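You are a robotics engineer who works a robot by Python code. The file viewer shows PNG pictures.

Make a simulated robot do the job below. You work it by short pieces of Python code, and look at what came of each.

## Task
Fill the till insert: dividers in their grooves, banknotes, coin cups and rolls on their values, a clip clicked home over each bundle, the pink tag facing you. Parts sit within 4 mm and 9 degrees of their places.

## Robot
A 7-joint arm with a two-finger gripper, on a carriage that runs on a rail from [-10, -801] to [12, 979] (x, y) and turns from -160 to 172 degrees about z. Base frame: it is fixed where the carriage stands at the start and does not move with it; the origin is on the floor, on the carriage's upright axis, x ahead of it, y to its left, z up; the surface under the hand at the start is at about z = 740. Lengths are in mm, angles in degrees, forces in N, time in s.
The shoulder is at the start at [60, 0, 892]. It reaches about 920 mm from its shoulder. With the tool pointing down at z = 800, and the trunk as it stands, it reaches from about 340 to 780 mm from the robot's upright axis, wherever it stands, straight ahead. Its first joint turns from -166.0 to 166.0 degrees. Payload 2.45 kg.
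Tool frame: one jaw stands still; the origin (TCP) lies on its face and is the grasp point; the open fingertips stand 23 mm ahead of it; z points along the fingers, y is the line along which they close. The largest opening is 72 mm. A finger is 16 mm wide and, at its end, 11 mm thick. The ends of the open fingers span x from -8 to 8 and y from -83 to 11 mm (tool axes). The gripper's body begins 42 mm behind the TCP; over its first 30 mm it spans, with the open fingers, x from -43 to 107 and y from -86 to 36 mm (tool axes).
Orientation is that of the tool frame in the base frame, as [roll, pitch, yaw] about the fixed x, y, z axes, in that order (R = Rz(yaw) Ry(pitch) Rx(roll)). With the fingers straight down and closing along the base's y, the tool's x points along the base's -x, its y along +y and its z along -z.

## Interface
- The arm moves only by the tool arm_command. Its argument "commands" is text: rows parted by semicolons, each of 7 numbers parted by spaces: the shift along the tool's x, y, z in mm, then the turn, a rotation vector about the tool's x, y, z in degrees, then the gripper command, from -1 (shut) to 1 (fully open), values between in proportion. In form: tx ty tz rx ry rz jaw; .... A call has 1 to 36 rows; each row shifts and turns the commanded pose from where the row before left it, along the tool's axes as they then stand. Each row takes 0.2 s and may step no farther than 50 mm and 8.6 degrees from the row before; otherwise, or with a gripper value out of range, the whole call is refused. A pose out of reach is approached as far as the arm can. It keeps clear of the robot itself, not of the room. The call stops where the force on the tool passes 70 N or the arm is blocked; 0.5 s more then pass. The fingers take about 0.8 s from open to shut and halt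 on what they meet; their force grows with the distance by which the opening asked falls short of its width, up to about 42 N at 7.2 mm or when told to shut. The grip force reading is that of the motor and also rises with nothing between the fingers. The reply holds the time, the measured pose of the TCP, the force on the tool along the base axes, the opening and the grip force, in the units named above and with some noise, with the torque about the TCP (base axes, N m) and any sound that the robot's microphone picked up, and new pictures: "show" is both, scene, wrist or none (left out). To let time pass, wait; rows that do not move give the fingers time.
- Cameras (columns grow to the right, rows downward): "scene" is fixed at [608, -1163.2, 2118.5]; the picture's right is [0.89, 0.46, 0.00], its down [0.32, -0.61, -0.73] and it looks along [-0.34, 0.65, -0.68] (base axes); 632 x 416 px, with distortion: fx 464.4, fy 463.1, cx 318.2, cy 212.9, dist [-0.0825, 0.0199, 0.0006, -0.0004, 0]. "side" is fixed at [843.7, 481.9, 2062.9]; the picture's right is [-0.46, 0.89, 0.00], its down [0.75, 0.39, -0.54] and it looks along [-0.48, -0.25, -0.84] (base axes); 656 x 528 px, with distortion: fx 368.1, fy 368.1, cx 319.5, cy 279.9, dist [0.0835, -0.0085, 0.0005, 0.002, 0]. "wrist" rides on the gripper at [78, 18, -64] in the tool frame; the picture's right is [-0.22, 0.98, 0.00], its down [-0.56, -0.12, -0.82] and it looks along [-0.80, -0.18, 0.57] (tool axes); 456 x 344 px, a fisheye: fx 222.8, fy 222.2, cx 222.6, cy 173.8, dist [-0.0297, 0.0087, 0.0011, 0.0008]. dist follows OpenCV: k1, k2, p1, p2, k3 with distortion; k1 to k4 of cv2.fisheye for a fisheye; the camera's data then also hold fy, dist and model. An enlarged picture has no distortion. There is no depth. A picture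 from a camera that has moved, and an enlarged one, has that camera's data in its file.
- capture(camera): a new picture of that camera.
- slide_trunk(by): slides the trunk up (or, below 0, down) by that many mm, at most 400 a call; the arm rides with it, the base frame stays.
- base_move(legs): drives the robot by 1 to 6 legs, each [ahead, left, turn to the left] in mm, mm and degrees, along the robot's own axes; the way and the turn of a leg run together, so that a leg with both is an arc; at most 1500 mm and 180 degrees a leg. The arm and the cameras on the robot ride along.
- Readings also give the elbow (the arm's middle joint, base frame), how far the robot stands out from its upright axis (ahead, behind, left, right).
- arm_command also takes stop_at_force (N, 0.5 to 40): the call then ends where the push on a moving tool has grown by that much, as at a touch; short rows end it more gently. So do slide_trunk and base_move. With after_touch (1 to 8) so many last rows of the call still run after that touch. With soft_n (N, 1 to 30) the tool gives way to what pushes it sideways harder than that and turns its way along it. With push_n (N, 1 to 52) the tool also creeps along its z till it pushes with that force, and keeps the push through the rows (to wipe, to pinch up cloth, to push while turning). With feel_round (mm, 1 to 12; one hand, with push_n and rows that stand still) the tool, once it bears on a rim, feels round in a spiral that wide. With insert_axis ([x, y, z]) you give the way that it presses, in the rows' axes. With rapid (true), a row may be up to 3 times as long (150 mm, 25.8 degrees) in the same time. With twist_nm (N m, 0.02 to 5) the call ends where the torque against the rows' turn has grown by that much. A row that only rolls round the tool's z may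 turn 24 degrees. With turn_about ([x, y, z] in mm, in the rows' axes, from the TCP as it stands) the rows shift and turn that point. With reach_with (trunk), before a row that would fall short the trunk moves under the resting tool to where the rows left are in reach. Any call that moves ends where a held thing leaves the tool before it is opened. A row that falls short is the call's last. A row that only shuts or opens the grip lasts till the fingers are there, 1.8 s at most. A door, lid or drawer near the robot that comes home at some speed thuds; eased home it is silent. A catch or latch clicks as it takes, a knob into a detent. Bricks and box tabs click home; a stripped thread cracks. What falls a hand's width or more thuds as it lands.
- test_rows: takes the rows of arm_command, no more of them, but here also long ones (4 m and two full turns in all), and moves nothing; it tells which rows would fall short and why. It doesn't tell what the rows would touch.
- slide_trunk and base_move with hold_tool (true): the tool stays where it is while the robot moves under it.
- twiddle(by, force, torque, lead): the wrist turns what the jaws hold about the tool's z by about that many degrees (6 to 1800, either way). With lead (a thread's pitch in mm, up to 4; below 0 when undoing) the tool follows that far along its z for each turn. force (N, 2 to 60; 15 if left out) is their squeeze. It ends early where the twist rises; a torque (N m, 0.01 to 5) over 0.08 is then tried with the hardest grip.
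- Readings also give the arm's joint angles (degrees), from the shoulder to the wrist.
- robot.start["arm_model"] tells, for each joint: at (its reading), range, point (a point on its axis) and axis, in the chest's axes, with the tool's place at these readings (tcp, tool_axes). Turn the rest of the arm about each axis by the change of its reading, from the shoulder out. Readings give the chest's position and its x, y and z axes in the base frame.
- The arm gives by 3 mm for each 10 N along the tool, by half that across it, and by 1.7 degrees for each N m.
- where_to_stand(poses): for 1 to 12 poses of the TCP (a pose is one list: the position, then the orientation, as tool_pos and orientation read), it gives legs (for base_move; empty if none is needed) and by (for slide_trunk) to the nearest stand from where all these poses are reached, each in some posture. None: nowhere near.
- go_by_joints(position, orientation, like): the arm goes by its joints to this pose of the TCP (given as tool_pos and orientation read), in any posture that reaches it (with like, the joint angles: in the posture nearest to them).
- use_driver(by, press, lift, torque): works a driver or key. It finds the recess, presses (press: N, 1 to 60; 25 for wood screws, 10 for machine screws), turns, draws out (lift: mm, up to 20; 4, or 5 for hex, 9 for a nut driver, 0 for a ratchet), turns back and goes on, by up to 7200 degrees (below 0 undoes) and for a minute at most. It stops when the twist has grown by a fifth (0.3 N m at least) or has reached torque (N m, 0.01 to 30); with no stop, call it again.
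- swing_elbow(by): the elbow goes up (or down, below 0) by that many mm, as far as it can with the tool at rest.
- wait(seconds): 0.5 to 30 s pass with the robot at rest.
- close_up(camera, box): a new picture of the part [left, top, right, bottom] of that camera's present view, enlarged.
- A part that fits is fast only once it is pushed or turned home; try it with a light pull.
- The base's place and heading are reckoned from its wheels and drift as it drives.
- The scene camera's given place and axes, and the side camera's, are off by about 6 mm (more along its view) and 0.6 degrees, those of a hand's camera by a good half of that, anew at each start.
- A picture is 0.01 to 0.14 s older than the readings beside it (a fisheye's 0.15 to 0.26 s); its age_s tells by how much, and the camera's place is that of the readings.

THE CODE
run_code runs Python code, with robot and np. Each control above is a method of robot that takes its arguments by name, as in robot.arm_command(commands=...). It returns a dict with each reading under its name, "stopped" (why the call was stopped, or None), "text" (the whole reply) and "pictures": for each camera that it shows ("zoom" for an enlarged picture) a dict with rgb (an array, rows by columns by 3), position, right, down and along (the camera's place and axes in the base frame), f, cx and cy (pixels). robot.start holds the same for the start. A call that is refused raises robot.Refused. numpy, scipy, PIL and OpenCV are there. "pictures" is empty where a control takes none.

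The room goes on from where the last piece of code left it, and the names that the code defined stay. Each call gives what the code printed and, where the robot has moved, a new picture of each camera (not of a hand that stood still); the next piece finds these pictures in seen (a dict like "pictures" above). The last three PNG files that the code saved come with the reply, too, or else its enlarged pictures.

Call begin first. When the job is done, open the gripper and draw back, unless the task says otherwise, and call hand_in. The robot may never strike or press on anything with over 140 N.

Request:
begin()

```text
The code runs in /workdir/runs/start0.
time_s: 0.0
tool_pos: [400.9, 61.8, 1081.8]
orientation: [180.0, 0.0, 180.0]
contact_force: [0.6, -1.0, -1.1]
ft_torque: [0.01, 0.02, 0.03]
gripper_width: 72.1
gripper_force: 0.1
joint angles: [-7.7, -2.2, 2.6, 105.1, -27.3, 92.1, -17.2]
elbow: [83.6, 3.5, 1300.0]
trunk travel left (down, up): [-375.0, 215.0]
robot x, y, heading: [-0.7, -1.4, -0.0]
stands out: [457.0, 228.0, 1190.0, 1012.0]
chest position: [-0.9, -0.1, 892.0]
chest axes: [[1.0, 0.0, 0.0], [0.0, 1.0, 0.0], [0.0, 0.0, 1.0]]
at 0 s; pictures: scene, wrist, side
```

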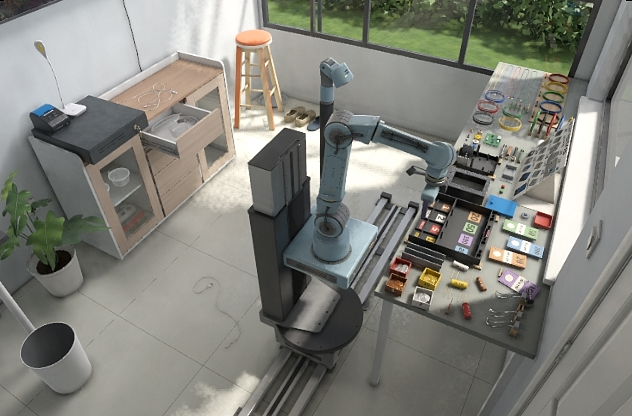

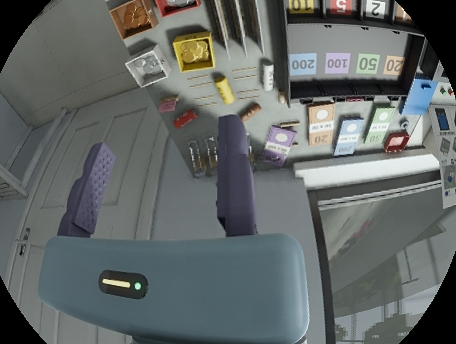

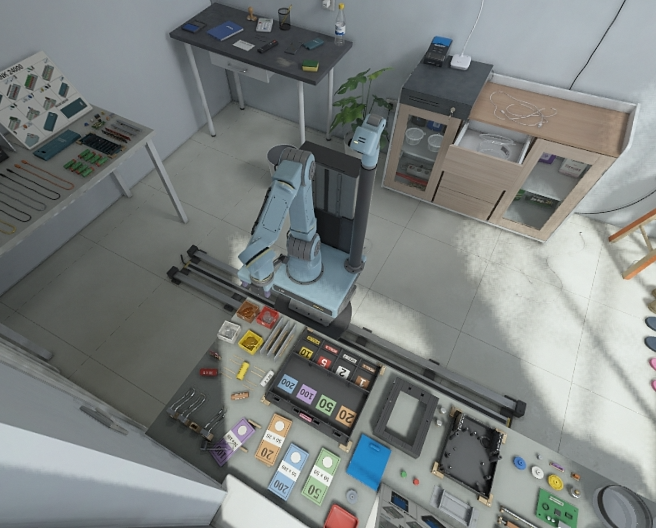

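```python
print(robot.start.keys())
for k,v in robot.start.items():
    if k not in('pictures','text'): print(k,v)
for k,v in robot.start['pictures'].items():
    print(k,{a:b for a,b in v.items() if a!='rgb'})
r=robot.close_up(camera='side',box=[250,310,400,460])
r=robot.close_up(camera='side',box=[150,280,320,470])
r=robot.close_up(camera='scene',box=[370,180,560,350])
```

```text
dict_keys(['stopped', 'text', 'time_s', 'tool_pos', 'orientation', 'contact_force', 'ft_torque', 'gripper_width', 'gripper_force', 'joint angles', 'elbow', 'trunk travel left (down, up)', 'robot x, y, heading', 'stands out', 'chest position', 'chest axes', 'pictures', 'arm_model'])
stopped None
time_s 0.0
tool_pos [400.9, 61.8, 1081.8]
orientation [180.0, 0.0, 180.0]
contact_force [0.6, -1.0, -1.1]
ft_torque [0.01, 0.02, 0.03]
gripper_width 72.1
gripper_force 0.1
joint angles [-7.7, -2.2, 2.6, 105.1, -27.3, 92.1, -17.2]
elbow [83.6, 3.5, 1300.0]
trunk travel left (down, up) [-375.0, 215.0]
robot x, y, heading [-0.7, -1.4, -0.0]
stands out [457.0, 228.0, 1190.0, 1012.0]
chest position [-0.9, -0.1, 892.0]
chest axes [[1.0, 0.0, 0.0], [0.0, 1.0, 0.0], [0.0, 0.0, 1.0]]
arm_model {'at': [-7.68, -2.16, 2.59, 105.06, -27.31, 92.06, -17.16], 'range': [[-164.0, 164.0], [-84.0, 118.0], [-147.0, 147.0], [2.0, 147.0], [-164.0, 164.0], [-164.0, 164.0], [-172.0, 172.0]], 'point': [[60.0, 0.0, -168.4], [60.0, 0.0, 0.0], [55.4, -0.6, 121.7], [82.4, 4.8, 407.0], [190.3, 24.3, 421.2], [401.8, 62.5, 372.0], [401.8, 62.5, 302.0]], 'axis': [[0.0, 0.0, -1.0], [-0.1336, 0.991, 0.0], [-0.0374, -0.005, 0.9993], [-0.1781, 0.984, -0.0017], [0.9592, 0.1733, -0.2232], [0.2556, 0.8273, -0.5002], [0.0, 0.0, -1.0]], 'slides': [False, False, False, False, False, False, False], 'tcp': [401.8, 62.5, 190.4], 'tool_axes': [[-1.0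, 0.0001, 0.0], [0.0001, 1.0, 0.0], [0.0, 0.0, -1.0]]}
scene {'position': array([  608. , -1163.2,  2118.5]), 'right': array([0.8866, 0.4625, 0.    ]), 'down': array([ 0.3158, -0.6054, -0.7306]), 'along': array([-0.3379,  0.6478, -0.6828]), 'f': 464.4, 'cx': 318.2, 'cy': 212.9, 'fy': 463.1, 'dist': array([-0.0825,  0.0199,  0.0006, -0.0004,  0.    ]), 'model': 'radial', 'age_s': 0.028}
wrist {'position': array([ 324.7,   81.1, 1144.3]), 'right': array([0.2183, 0.9759, 0.0019]), 'down': array([ 0.5592, -0.1266,  0.8193]), 'along': array([ 0.7998, -0.1777, -0.5734]), 'f': 222.8, 'cx': 222.6, 'cy': 173.8, 'fy': 222.2, 'dist': array([-0.0297,  0.0087,  0.0011,  0.0008]), 'model': 'fisheye', 'age_s': 0.215}
side {'position': array([ 843.7,  481.9, 2062.9]), 'right': array([-0.4636,  0.886 ,  0.    ]), 'down': array([ 0.7462,  0.3904, -0.5393]), 'along': array([-0.4778, -0.25  , -0.8421]), 'f': 368.1, 'cx': 319.5, 'cy': 279.9, 'fy': 368.1, 'dist': array([ 0.0835, -0.0085,  0.0005,  0.002 ,  0.    ]), 'model': 'radial', 'age_s': 0.038}
at 0 s; pictures: 002_zoom.png, 003_zoom.png, 004_zoom.png
```

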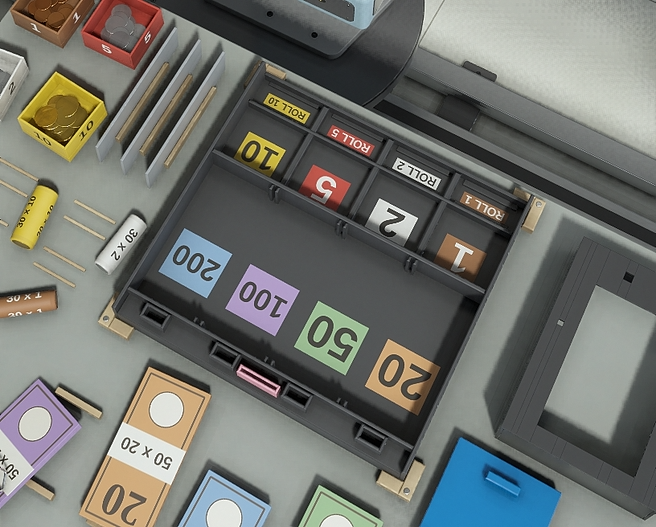

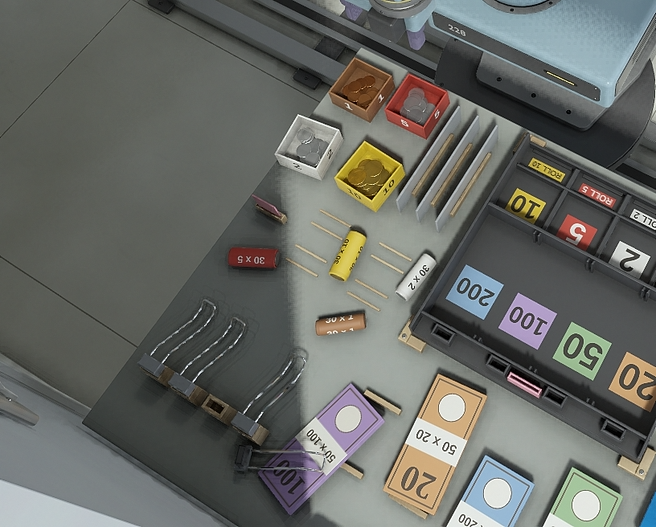

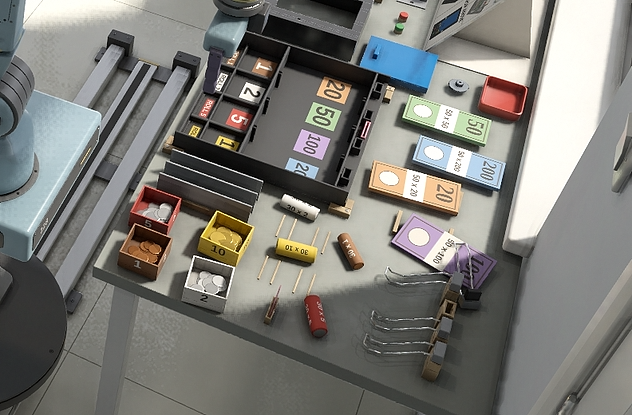

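```python
import cv2, numpy as np
from PIL import Image
from scipy.spatial.transform import Rotation as Rot
def zoom(cam,box,name=None,scale=1.6):
    r=robot.close_up(camera=cam,box=box)
    p=r['pictures']['zoom']
    if name:
        im=Image.fromarray(p['rgb']); im=im.resize((int(im.width*scale),int(im.height*scale)),Image.LANCZOS); im.save(name)
    return p
z1=zoom('side',[155,375,265,465],'a.png')
z2=zoom('side',[255,370,365,455],'b.png')
z3=zoom('scene',[460,265,545,345],'c.png')
print({a:b for a,b in z1.items() if a!='rgb'}, z1['rgb'].shape)
```

```text
{'position': array([ 843.7,  481.9, 2062.9]), 'right': array([-0.4636,  0.886 ,  0.    ]), 'down': array([ 0.7462,  0.3904, -0.5393]), 'along': array([-0.4778, -0.25  , -0.8421]), 'f': 2206.9, 'cx': 972.7, 'cy': -559.0, 'age_s': 0.038} (527, 656, 3)
at 0 s; pictures: a.png, b.png, c.png
```

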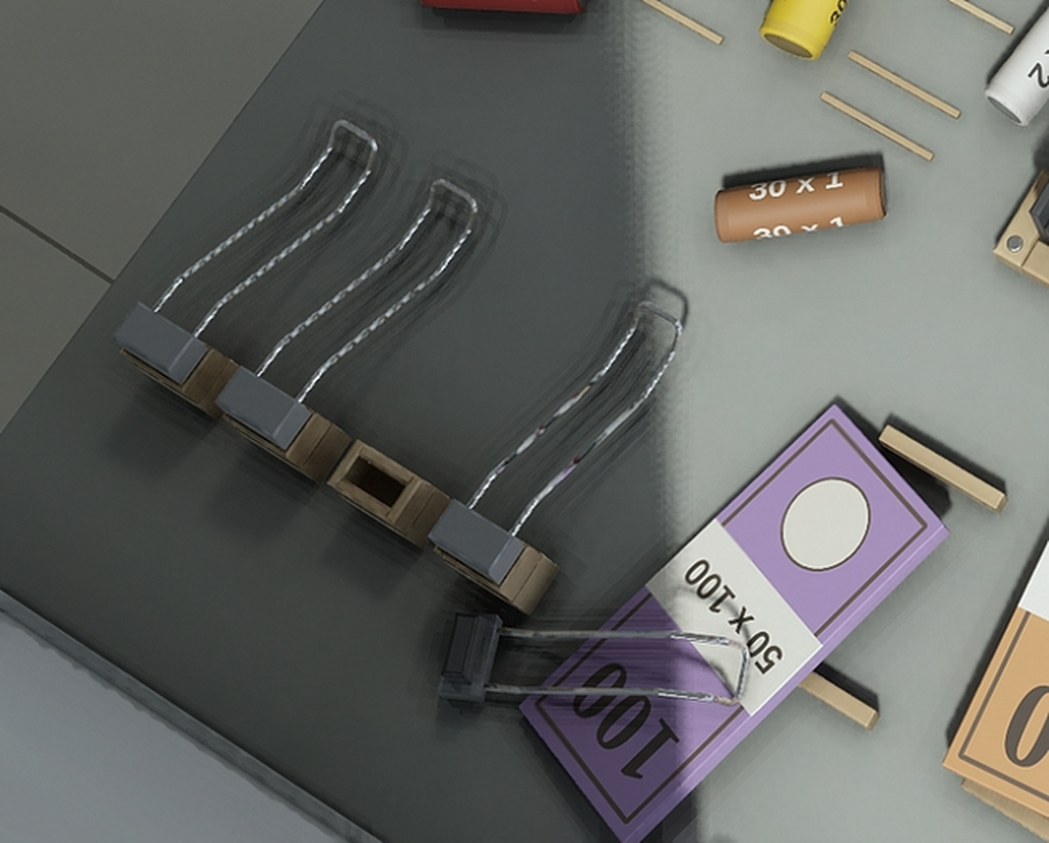

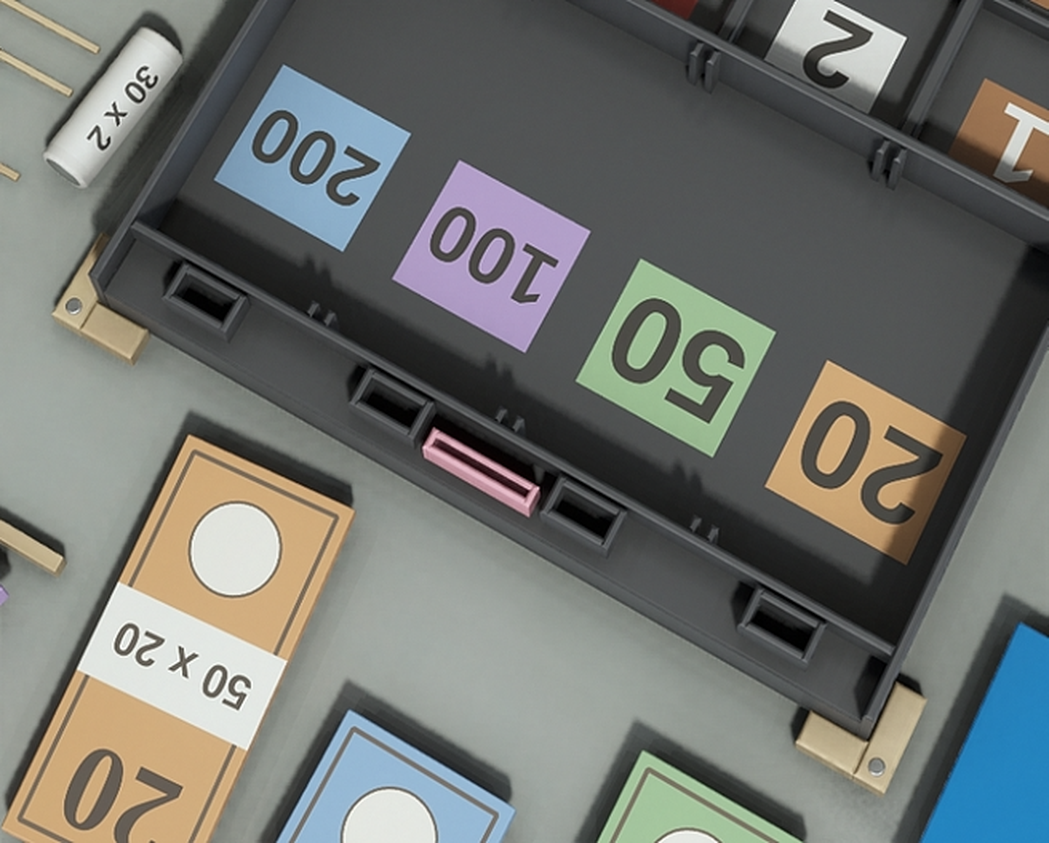

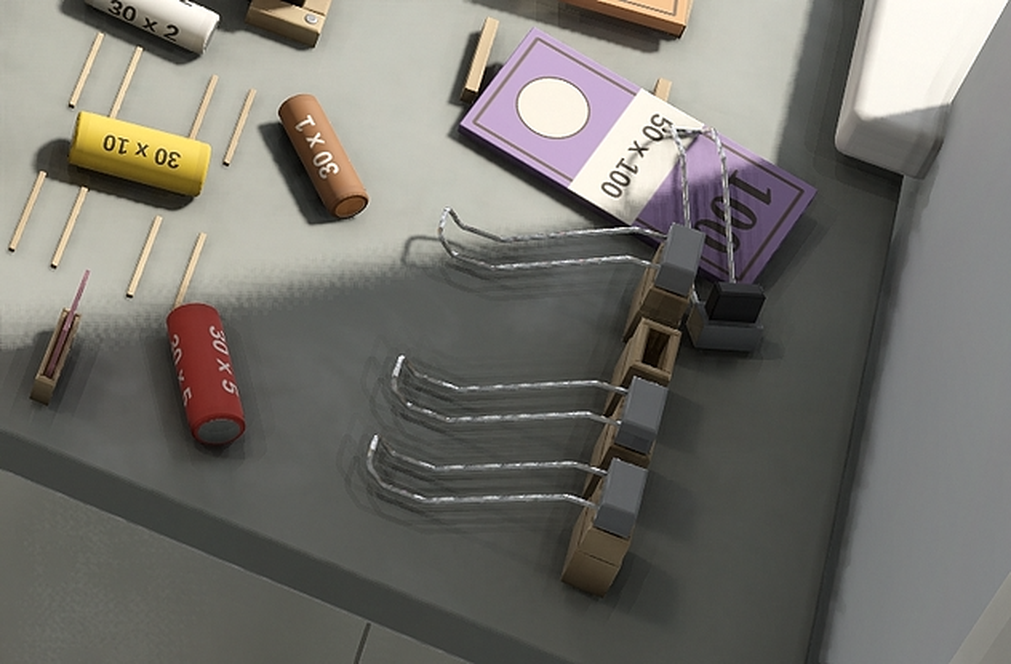

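```python
import pickle, os
def cam_of(p): return {k:v for k,v in p.items() if k!='rgb'}
def proj(p,P):
    P=np.asarray(P,float); sh=P.shape[:-1]; P=P.reshape(-1,3)-p['position']
    X=P@np.array([p['right'],p['down'],p['along']]).T
    f=p['f']; fy=p.get('fy',f); m=p.get('model')
    if m=='fisheye':
        r=np.hypot(X[:,0],X[:,1]); th=np.arctan2(r,X[:,2]); k=p['dist']
        td=th*(1+k[0]*th**2+k[1]*th**4+k[2]*th**6+k[3]*th**8)
        x=X[:,0]/np.maximum(r,1e-9)*td; y=X[:,1]/np.maximum(r,1e-9)*td
    else:
        x=X[:,0]/X[:,2]; y=X[:,1]/X[:,2]
        if m=='radial':
            k1,k2,p1,p2,k3=p['dist']; r2=x*x+y*y; s=1+k1*r2+k2*r2**2+k3*r2**3
            x,y=x*s+2*p1*x*y+p2*(r2+2*x*x), y*s+p1*(r2+2*y*y)+2*p2*x*y
    return np.stack([f*x+p['cx'],fy*y+p['cy']],-1).reshape(sh+(2,))
def ray(p,uv):
    f=p['f']; fy=p.get('fy',f); m=p.get('model')
    x=(uv[0]-p['cx'])/f; y=(uv[1]-p['cy'])/fy
    if m=='fisheye':
        td=np.hypot(x,y); th=td; k=p['dist']
        for i in range(20): th=td/(1+k[0]*th**2+k[1]*th**4+k[2]*th**6+k[3]*th**8)
        d=np.array([x/max(td,1e-9)*np.sin(th),y/max(td,1e-9)*np.sin(th),np.cos(th)])
    elif m=='radial':
        q=cv2.undistortPoints(np.array([[[x,y]]],float),np.eye(3),np.array(p['dist']))[0,0]; d=np.array([q[0],q[1],1])
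    else: d=np.array([x,y,1.])
    d=d@np.array([p['right'],p['down'],p['along']]); return d/np.linalg.norm(d)
def onz(p,uv,z):
    d=ray(p,uv); return p['position']+d*(z-p['position'][2])/d[2]
def tri(obs):
    A=np.zeros((3,3)); b=np.zeros(3)
    for p,uv in obs:
        d=ray(p,uv); M=np.eye(3)-np.outer(d,d); A+=M; b+=M@p['position']
    X=np.linalg.solve(A,b)
    res=[float(np.linalg.norm(np.cross(X-p['position'],ray(p,uv)))) for p,uv in obs]
    return X.round(1),np.round(res,1)
def ortho(p,x0,x1,y0,y1,z,s=2.0,name=None,grid=20):
    # picture: up = +x, left = +y
    W=int((y1-y0)*s); H=int((x1-x0)*s)
    ys=y1-(np.arange(W))/s; xs=x1-(np.arange(H))/s
    X,Y=np.meshgrid(xs,ys,indexing='ij'); P=np.stack([X,Y,np.full_like(X,z)],-1)
    uv=proj(p,P).astype(np.float32)
    im=cv2.remap(p['rgb'],uv[...,0],uv[...,1],cv2.INTER_CUBIC)
    if grid: im=drawgrid(im,x0,x1,y0,y1,s,grid)
    if name: Image.fromarray(im).save(name)
    return im
def drawgrid(im,x0,x1,y0,y1,s,grid):
    o=im.copy(); H,W=im.shape[:2]
    for x in np.arange(np.ceil(x0/grid)*grid,x1,grid):
        v=int(round((x1-x)*s)); cv2.line(o,(0,v),(W,v),(0,255,255),1)
    for y in np.arange(np.ceil(y0/grid)*grid,y1,grid):
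        u=int(round((y1-y)*s)); cv2.line(o,(u,0),(u,H),(0,255,255),1)
    im=cv2.addWeighted(im,0.75,o,0.25,0)
    for x in np.arange(np.ceil(x0/grid)*grid,x1,grid):
        v=int(round((x1-x)*s)); cv2.putText(im,'%d'%x,(0,v+4),cv2.FONT_HERSHEY_SIMPLEX,0.4,(255,255,0),1,cv2.LINE_AA)
    for y in np.arange(np.ceil(y0/grid)*grid,y1,grid):
        u=int(round((y1-y)*s)); cv2.putText(im,'%d'%y,(u-12,12),cv2.FONT_HERSHEY_SIMPLEX,0.4,(255,255,0),1,cv2.LINE_AA)
    return im
zs=zoom('side',[140,280,400,528])
ortho(zs,280,950,-200,580,740,1.5,'a.png',50)
zc=zoom('scene',[370,180,560,360])
ortho(zc,280,950,-200,580,740,1.5,'b.png',50)
S0={'side':zs,'scene':zc}
```

```text
at 0 s; pictures: a.png, b.png
```

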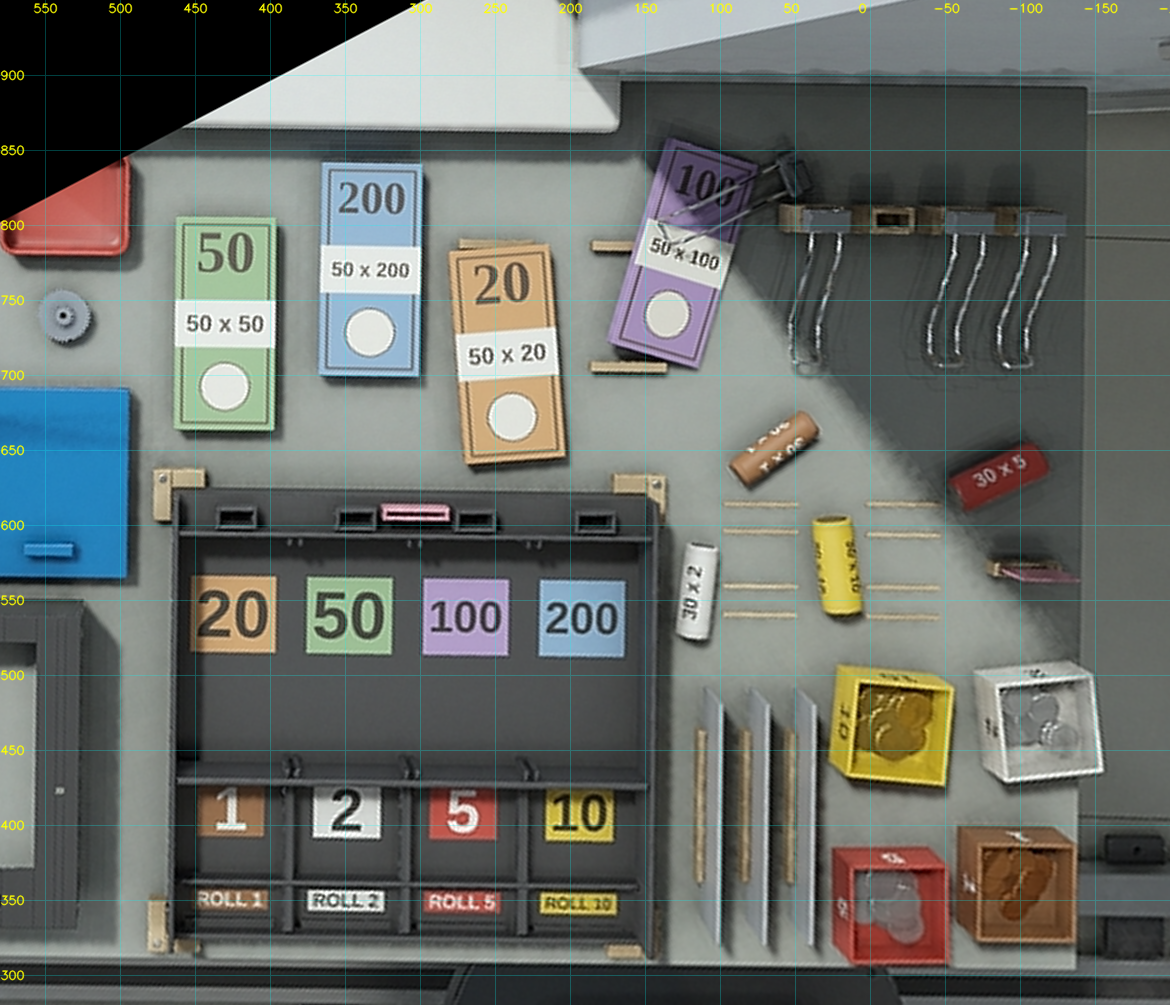

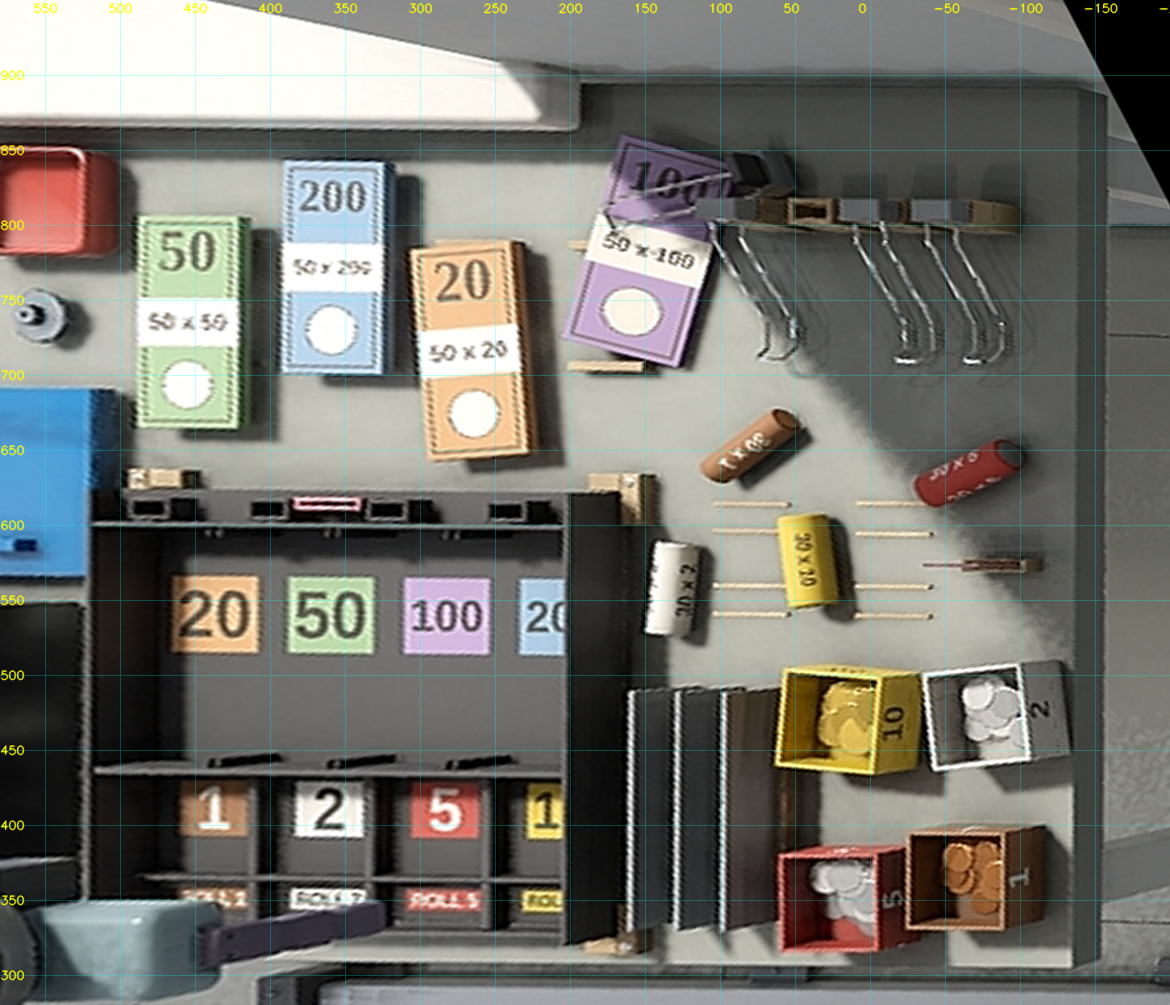

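```python
ST={'last':robot.start}
def Rof(o): return Rot.from_euler('xyz',o,degrees=True).as_matrix()
def eul(R): return Rot.from_matrix(R).as_euler('xyz',degrees=True)
def Rz(a): return Rot.from_euler('z',a,degrees=True).as_matrix()
def Ry(a): return Rot.from_euler('y',a,degrees=True).as_matrix()
def Rx(a): return Rot.from_euler('x',a,degrees=True).as_matrix()
R0=Rof([180,0,180])
def Rd(yaw=0,tilt=0):
    # yaw about base z from the standard pose; tilt>0 swings the fingertips away from the camera side (outward for yaw 0)
    return Rz(yaw)@Ry(-tilt)@R0
def upd(r):
    if 'tool_pos' in r: ST['last']=r
    return r
def cur():
    r=ST['last']; return np.array(r['tool_pos'],float),Rof(r['orientation'])
def jw(w): return float(np.clip(w/36.0-1,-1,1))
ST['jaw']=1.0
def rows_between(p0,Ra,p1,Rb,jaw,step=40,astep=7.5,nmin=1):
    rv=Rot.from_matrix(Ra.T@Rb).as_rotvec(degrees=True)
    n=max(nmin,int(np.ceil(np.linalg.norm(p1-p0)/step)),int(np.ceil(np.linalg.norm(rv)/astep)))
    rows=[];R=Ra.copy()
    for i in range(n):
        t=R.T@((p1-p0)/n); rows.append(list(t)+list(rv/n)+[jaw])
        R=R@Rot.from_rotvec(rv/n,degrees=True).as_matrix()
    return rows
def fmt(rows): return '; '.join(' '.join('%.3f'%v for v in r) for r in rows)
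def rep(r,tag=''):
    print(tag,'pos',r['tool_pos'],'ori',r['orientation'],'F',r['contact_force'],'T',r['ft_torque'],'w',r['gripper_width'],'gf',r['gripper_force'],'stop',r['stopped'])
    ex=[l for l in r['text'].split('\n') if not any(l.startswith(k) for k in ('time_s','tool_pos','orientation','contact_force','ft_torque','gripper_','joint angles','elbow','trunk travel','robot x','stands out','chest ','at '))]
    if ex: print('   ',' | '.join(ex))
def send(rows,quiet=False,**kw):
    r=upd(robot.arm_command(commands=fmt(rows),**kw))
    ST['jaw']=rows[-1][6]
    if not quiet or r['stopped']: rep(r)
    return r
def go(p=None,R=None,jaw=None,step=40,astep=7.5,quiet=False,hold=0,**kw):
    p0,Ra=cur()
    p=p0 if p is None else np.array(p,float); R=Ra if R is None else R
    jaw=ST['jaw'] if jaw is None else jaw
    rows=rows_between(p0,Ra,p,R,jaw,step,astep)+[[0]*6+[jaw]]*hold
    while len(rows)>36:
        r=send(rows[:36],True,**kw); rows=rows[36:]
        if r['stopped']: return r
    return send(rows,quiet,**kw)
def test(p,R):
    p0,Ra=cur(); rows=rows_between(p0,Ra,np.array(p,float),R,ST['jaw'],100,20)
    print(robot.test_rows(commands=fmt(rows))['text'])
print(Rd(0,30).round(2))
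test([480,280,930],Rd(0,-25))
r=go([480,280,1000],Rd(0,0))
print(r['text'])
```

```text
[[-0.87  0.    0.5 ]
 [ 0.    1.    0.  ]
 [-0.5   0.   -0.87]]
every row is in reach
 pos [478.9, 282.1, 1000.7] ori [-179.9, 0.0, 180.0] F [-0.4, -1.0, 0.5] T [0.02, -0.01, 0.0] w 72.1 gf 0.2 stop None
    joints allow a turn about the tool's z of: [170.0, -200.0]
time_s: 1.9
tool_pos: [478.9, 282.1, 1000.7]
orientation: [-179.9, 0.0, 180.0]
contact_force: [-0.4, -1.0, 0.5]
ft_torque: [0.02, -0.01, 0.0]
gripper_width: 72.1
gripper_force: 0.2
joint angles: [-25.0, 22.3, 12.4, 87.8, -29.1, 83.7, 14.1]
elbow: [226.4, 84.6, 1252.4]
joints allow a turn about the tool's z of: [170.0, -200.0]
trunk travel left (down, up): [-375.0, 215.0]
robot x, y, heading: [-0.7, -1.4, -0.0]
stands out: [532.0, 228.0, 1190.0, 1012.0]
chest position: [-0.9, -0.2, 892.0]
chest axes: [[1.0, 0.0, 0.0], [0.0, 1.0, 0.0001], [0.0, -0.0001, 1.0]]
at 2 s; pictures: scene, wrist, side
```

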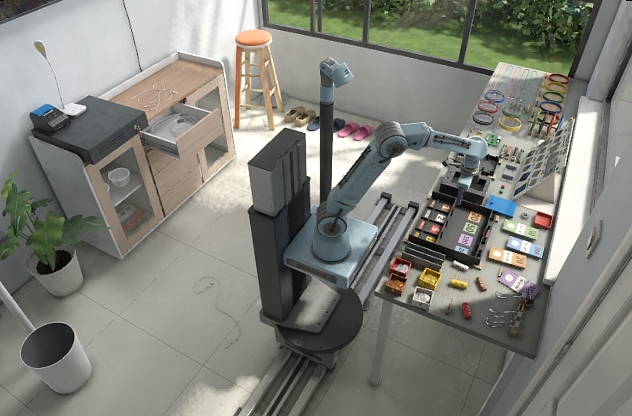

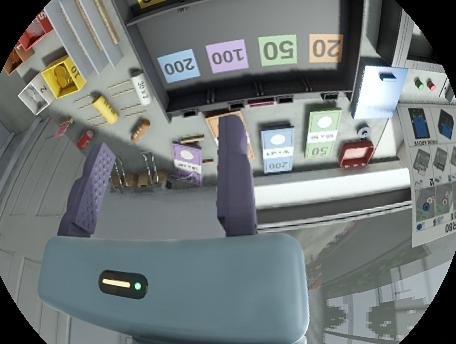

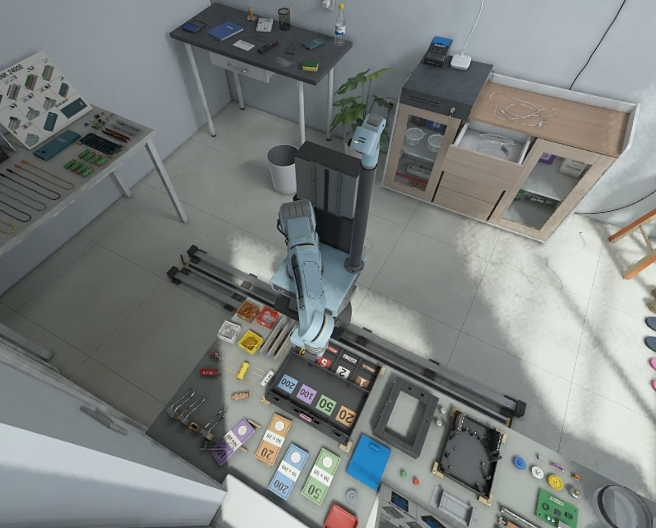

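```python
CAMT=np.array([78,18,-64.])
def tcp_for_cam(c,R): return np.array(c,float)-R@CAMT
R=Rd(0,-20)
r=go(tcp_for_cam([450,310,1000],R),R,hold=2)
r=go(hold=2)
r2=upd(robot.arm_command(commands='0 0 0 0 0 0 1;0 0 0 0 0 0 1')); rep(r2)
p=zoom('wrist',[60,0,390,200],'a.png')
print(cam_of(p),p['rgb'].shape)
p2=zoom('wrist',[180,20,280,95],'b.png')
print(cam_of(p2),p2['rgb'].shape)
c=robot.capture(camera='wrist'); print(c.keys()); print(cam_of(c['pictures']['wrist']))
```

```text
pos [501.4, 292.0, 914.2] ori [-179.9, -20.0, 179.9] F [-0.9, 0.0, 0.4] T [0.0, -0.03, -0.01] w 72.1 gf 0.1 stop None
    mean force: [0.16, 0.02, -0.17] | joints allow a turn about the tool's z of: [260.0, -200.0]
 pos [501.2, 291.9, 914.7] ori [-179.8, -19.9, 179.9] F [0.6, 0.0, 0.3] T [0.0, 0.01, 0.01] w 72.1 gf 0.1 stop None
    mean force: [-0.1, 0.02, -0.07] | joints allow a turn about the tool's z of: [260.0, -200.0]
 pos [501.1, 291.9, 914.7] ori [-179.8, -19.9, 179.9] F [-1.1, 0.0, 0.8] T [0.0, 0.02, 0.0] w 72.1 gf 0.1 stop None
    mean force: [-0.19, 0.08, 0.07] | joints allow a turn about the tool's z of: [260.0, -200.0]
{'position': array([449.1, 310.4, 999.1]), 'right': array([ 0.2061,  0.9757, -0.0748]), 'down': array([ 0.8057, -0.1259,  0.5787]), 'along': array([ 0.5552, -0.1796, -0.8121]), 'f': 169.2, 'cx': 221.8, 'cy': 336.9, 'age_s': 0.201} (456, 456, 3)
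{'position': array([449.1, 310.4, 999.1]), 'right': array([ 0.2061,  0.9757, -0.0748]), 'down': array([ 0.8057, -0.1259,  0.5787]), 'along': array([ 0.5552, -0.1796, -0.8121]), 'f': 812.6, 'cx': 192.5, 'cy': 732.7, 'age_s': 0.201} (456, 456, 3)
dict_keys(['stopped', 'text', 'taken', 'pictures'])
{'position': array([449.1, 310.4, 999.1]), 'right': array([ 0.2061,  0.9757, -0.0748]), 'down': array([ 0.8057, -0.1259,  0.5787]), 'along': array([ 0.5552, -0.1796, -0.8121]), 'f': 222.8, 'cx': 222.6, 'cy': 173.8, 'fy': 222.2, 'dist': array([-0.0297,  0.0087,  0.0011,  0.0008]), 'model': 'fisheye', 'age_s': 0.201}
at 4 s; pictures: scene, wrist, side, a.png, b.png
```

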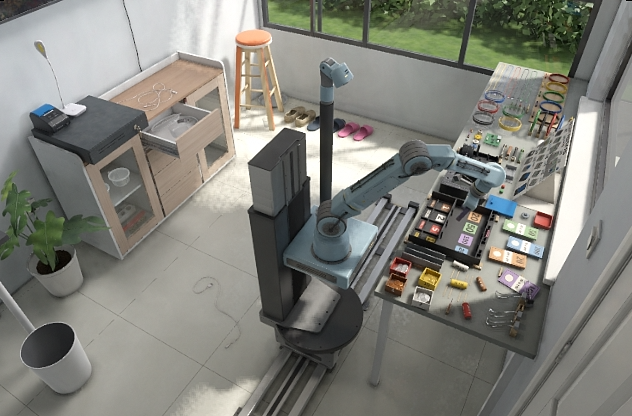

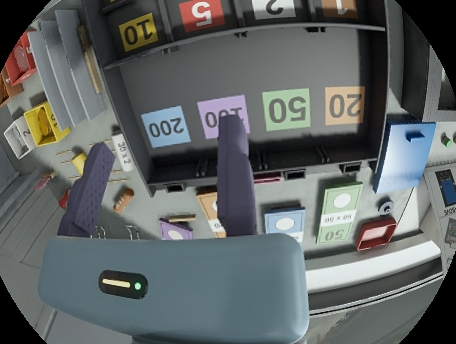

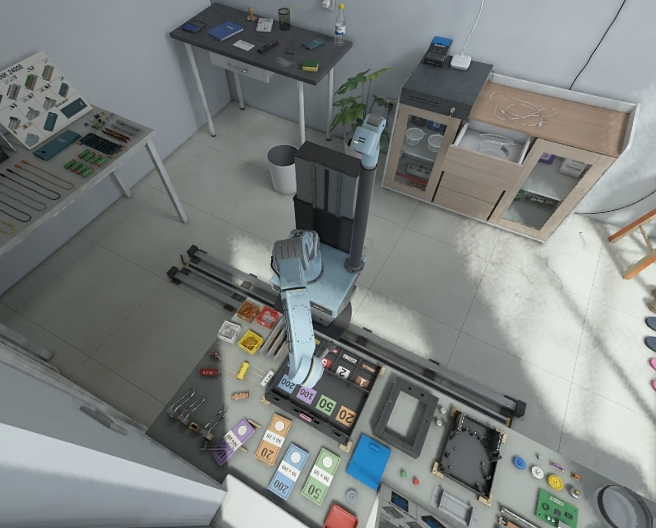

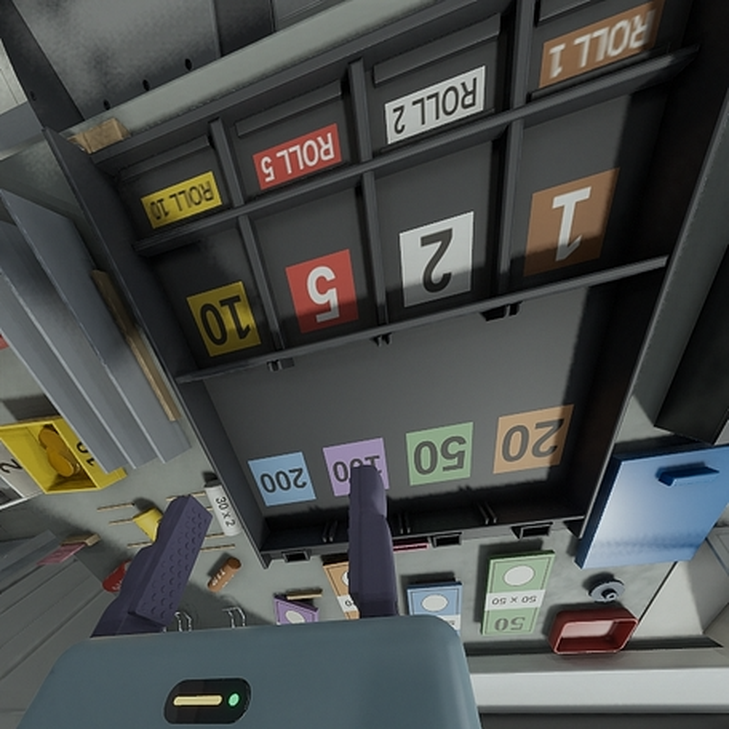

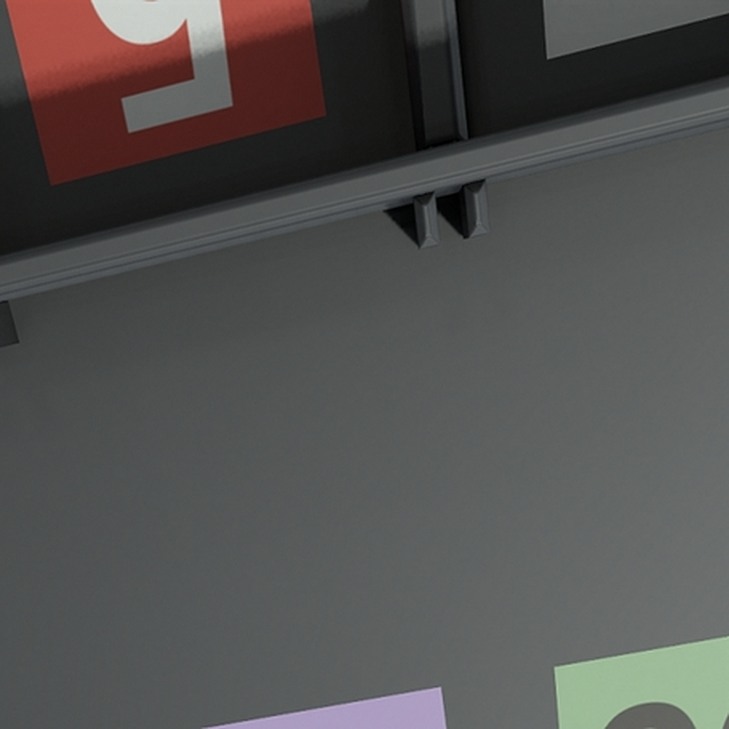

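```python
import time
HE={'dt':np.zeros(3),'dr':np.zeros(3)}   # hand-eye correction in camera axes
def corr(p):
    q=dict(p)
    if p.get('cam')=='wrist':
        A=np.array([p['right'],p['down'],p['along']]).T
        q['position']=p['position']+A@HE['dt']
        A=A@Rot.from_rotvec(HE['dr'],degrees=True).as_matrix()
        q['right'],q['down'],q['along']=A.T
    return q
def shot(boxes=None):
    if boxes is None:
        boxes=[[x,y,x+126,y+126] for y in (0,114) for x in (0,110,220,330)]
    c=robot.capture(camera='wrist')['pictures']['wrist']; c['cam']='wrist'
    T=[]
    for b in boxes:
        t=robot.close_up(camera='wrist',box=b)['pictures']['zoom']; t['cam']='wrist'; T.append(t)
    p,R=cur()
    return {'base':c,'tiles':T,'tcp':p,'R':R}
def sample(S,P,raw=False):
    f=(lambda p:p) if raw else corr
    b=f(S['base']); uv=proj(b,P).astype(np.float32)
    im=cv2.remap(b['rgb'],uv[...,0],uv[...,1],cv2.INTER_CUBIC)
    g=np.median(im.reshape(-1,3),0)
    for t in sorted(S['tiles'],key=lambda t:t['f']):
        t=f(t); uv=proj(t,P).astype(np.float32); H,W=t['rgb'].shape[:2]
        m=(uv[...,0]>2)&(uv[...,0]<W-3)&(uv[...,1]>2)&(uv[...,1]<H-3)&(((P-t['position'])@t['along'])>0)
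        if m.any():
            o=cv2.remap(t['rgb'],uv[...,0],uv[...,1],cv2.INTER_CUBIC); im[m]=o[m]
    return im
def gam(im,g): return (255*(im/255.)**g).astype(np.uint8)
def sortho(S,x0,x1,y0,y1,z,s=2.0,name=None,grid=20,g=0.75,raw=False):
    W=int((y1-y0)*s); H=int((x1-x0)*s)
    X,Y=np.meshgrid(x1-np.arange(H)/s,y1-np.arange(W)/s,indexing='ij'); P=np.stack([X,Y,np.full_like(X,z)],-1)
    im=gam(sample(S,P,raw),g)
    if grid: im=drawgrid(im,x0,x1,y0,y1,s,grid)
    if name: Image.fromarray(im).save(name)
    return im
t0=time.time(); S=shot(); print(time.time()-t0,[t['f'] for t in S['tiles']])
V=[S]
sortho(S,310,640,120,490,743,3,'a.png',20)
r=upd(robot.wait(seconds=0.5)); print(r['time_s'])
```

```text
14.393142461776733 [238.8, 479.1, 460.6, 239.5, 362.5, 703.6, 687.8, 322.4]
4.8
at 5 s; pictures: scene, wrist, side, a.png
```

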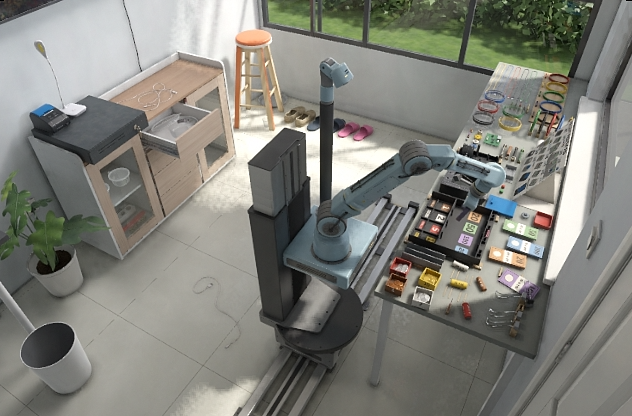

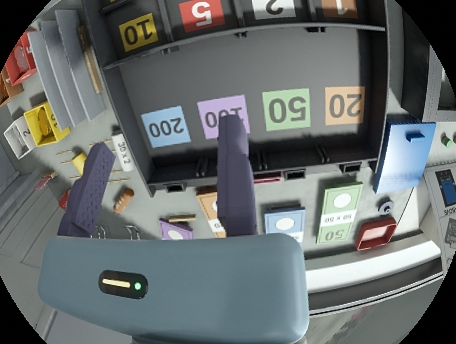

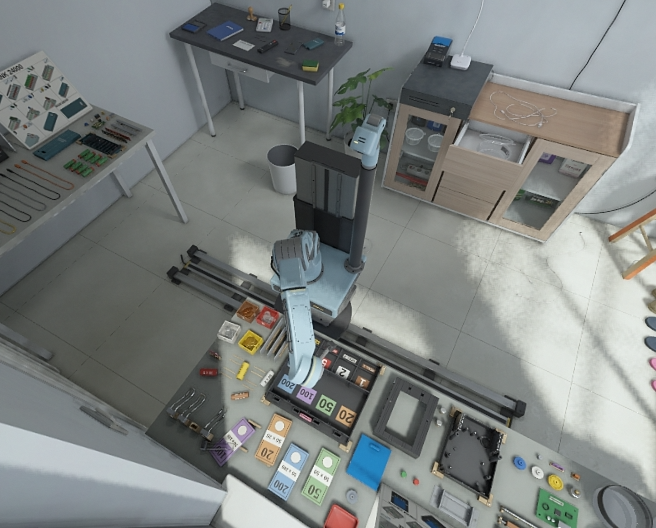

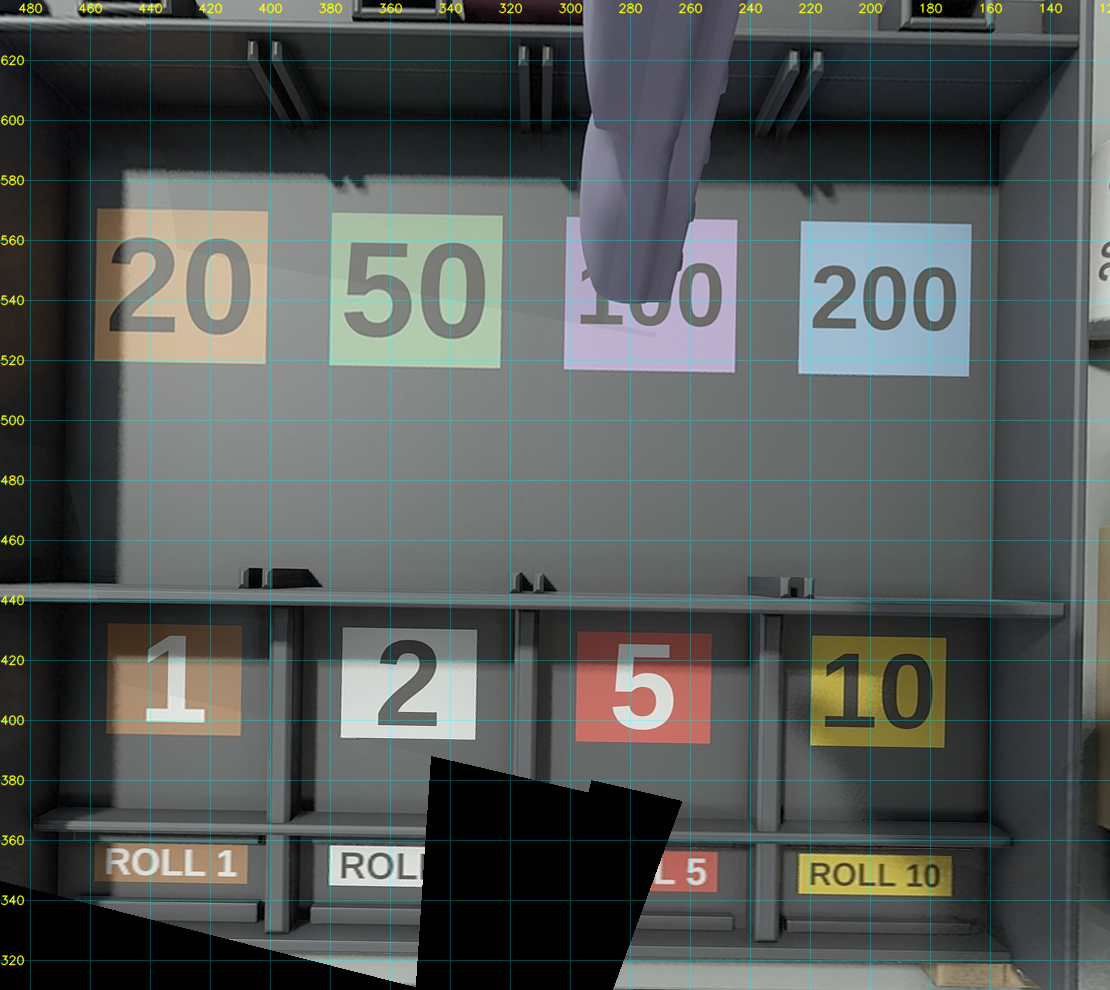

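```python
def look(target,yaw,tilt,dist,off=22,**kw):
    # put target at 'off' degrees above the picture's middle, dist mm from the camera
    R=Rd(yaw,tilt)
    al=np.array([-0.80,-0.18,0.57]); dn=np.array([-0.56,-0.12,-0.82])
    d=R@(al*np.cos(np.radians(off))-dn*np.sin(np.radians(off))); d/=np.linalg.norm(d)
    c=np.array(target,float)-d*dist
    return tcp_for_cam(c,R),R
B4=[[60,0,230,170],[220,0,390,170]]
for yaw,tilt,dist in [(0,5,300),(60,-10,280),(110,-15,260),(-50,-10,280),(-100,-15,260),(-150,-20,280)]:
    p,R=look([490,310,743],yaw,tilt,dist)
    print(yaw,p.round())
    if yaw==-50: go([480,300,930],Rd(20,-10),quiet=True)
    r=go(p,R,hold=3)
    if r['stopped']: break
    V.append(shot([[60,0,200,140],[160,0,300,140],[260,0,400,140],[100,60,240,200],[220,60,360,200]]))
ims=[sortho(S,360,620,140,490,743,1.4,None,0) for S in V[1:]]
Image.fromarray(np.vstack([np.hstack(ims[:3]),np.hstack(ims[3:6])])).save('a.png')
```

```text
0 [392. 329. 922.]
 pos [393.5, 327.6, 921.7] ori [179.9, 4.8, 180.0] F [0.0, -0.1, -0.4] T [-0.03, 0.01, -0.02] w 72.1 gf 0.0 stop None
    mean force: [-0.5, 0.0, -0.01] | joints allow a turn about the tool's z of: [260.0, -230.0]
60 [456. 283. 923.]
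 pos [455.6, 282.8, 922.5] ori [179.8, -9.7, -119.8] F [0.0, -0.2, -0.2] T [0.03, 0.0, 0.0] w 72.1 gf 0.0 stop None
    mean force: [-0.09, 0.33, 0.04] | joints allow a turn about the tool's z of: [330.0, -150.0]
110 [483. 288. 907.]
 pos [484.1, 288.1, 907.4] ori [-179.8, -15.2, -69.9] F [0.8, 0.5, -0.2] T [0.0, -0.02, 0.03] w 72.1 gf 0.1 stop None
    mean force: [0.29, 0.31, -0.13] | joints allow a turn about the tool's z of: [360.0, -100.0]
-50 [476. 351. 923.]
 pos [477.3, 351.3, 923.1] ori [-180.0, -10.2, 129.8] F [0.7, -0.1, 0.6] T [-0.01, -0.02, -0.05] w 72.1 gf 0.0 stop None
    mean force: [-0.19, 0.2, 0.11] | joints allow a turn about the tool's z of: [210.0, -270.0]
-100 [507. 326. 907.]
 pos [506.8, 326.4, 908.5] ori [-179.9, -14.9, 80.2] F [-0.4, -0.2, -0.4] T [0.0, -0.01, -0.01] w 72.1 gf 0.1 stop None
    mean force: [0.07, 0.11, -0.06] | joints allow a turn about the tool's z of: [160.0, -320.0]
-150 [506. 300. 928.]
 pos [504.7, 299.7, 926.8] ori [-179.9, -20.4, 29.8] F [0.7, 0.6, 0.1] T [0.0, 0.04, -0.04] w 72.1 gf 0.0 stop None
    mean force: [-0.2, 0.06, 0.11] | joints allow a turn about the tool's z of: [110.0, -360.0]
at 21 s; pictures: scene, wrist, side, a.png
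```

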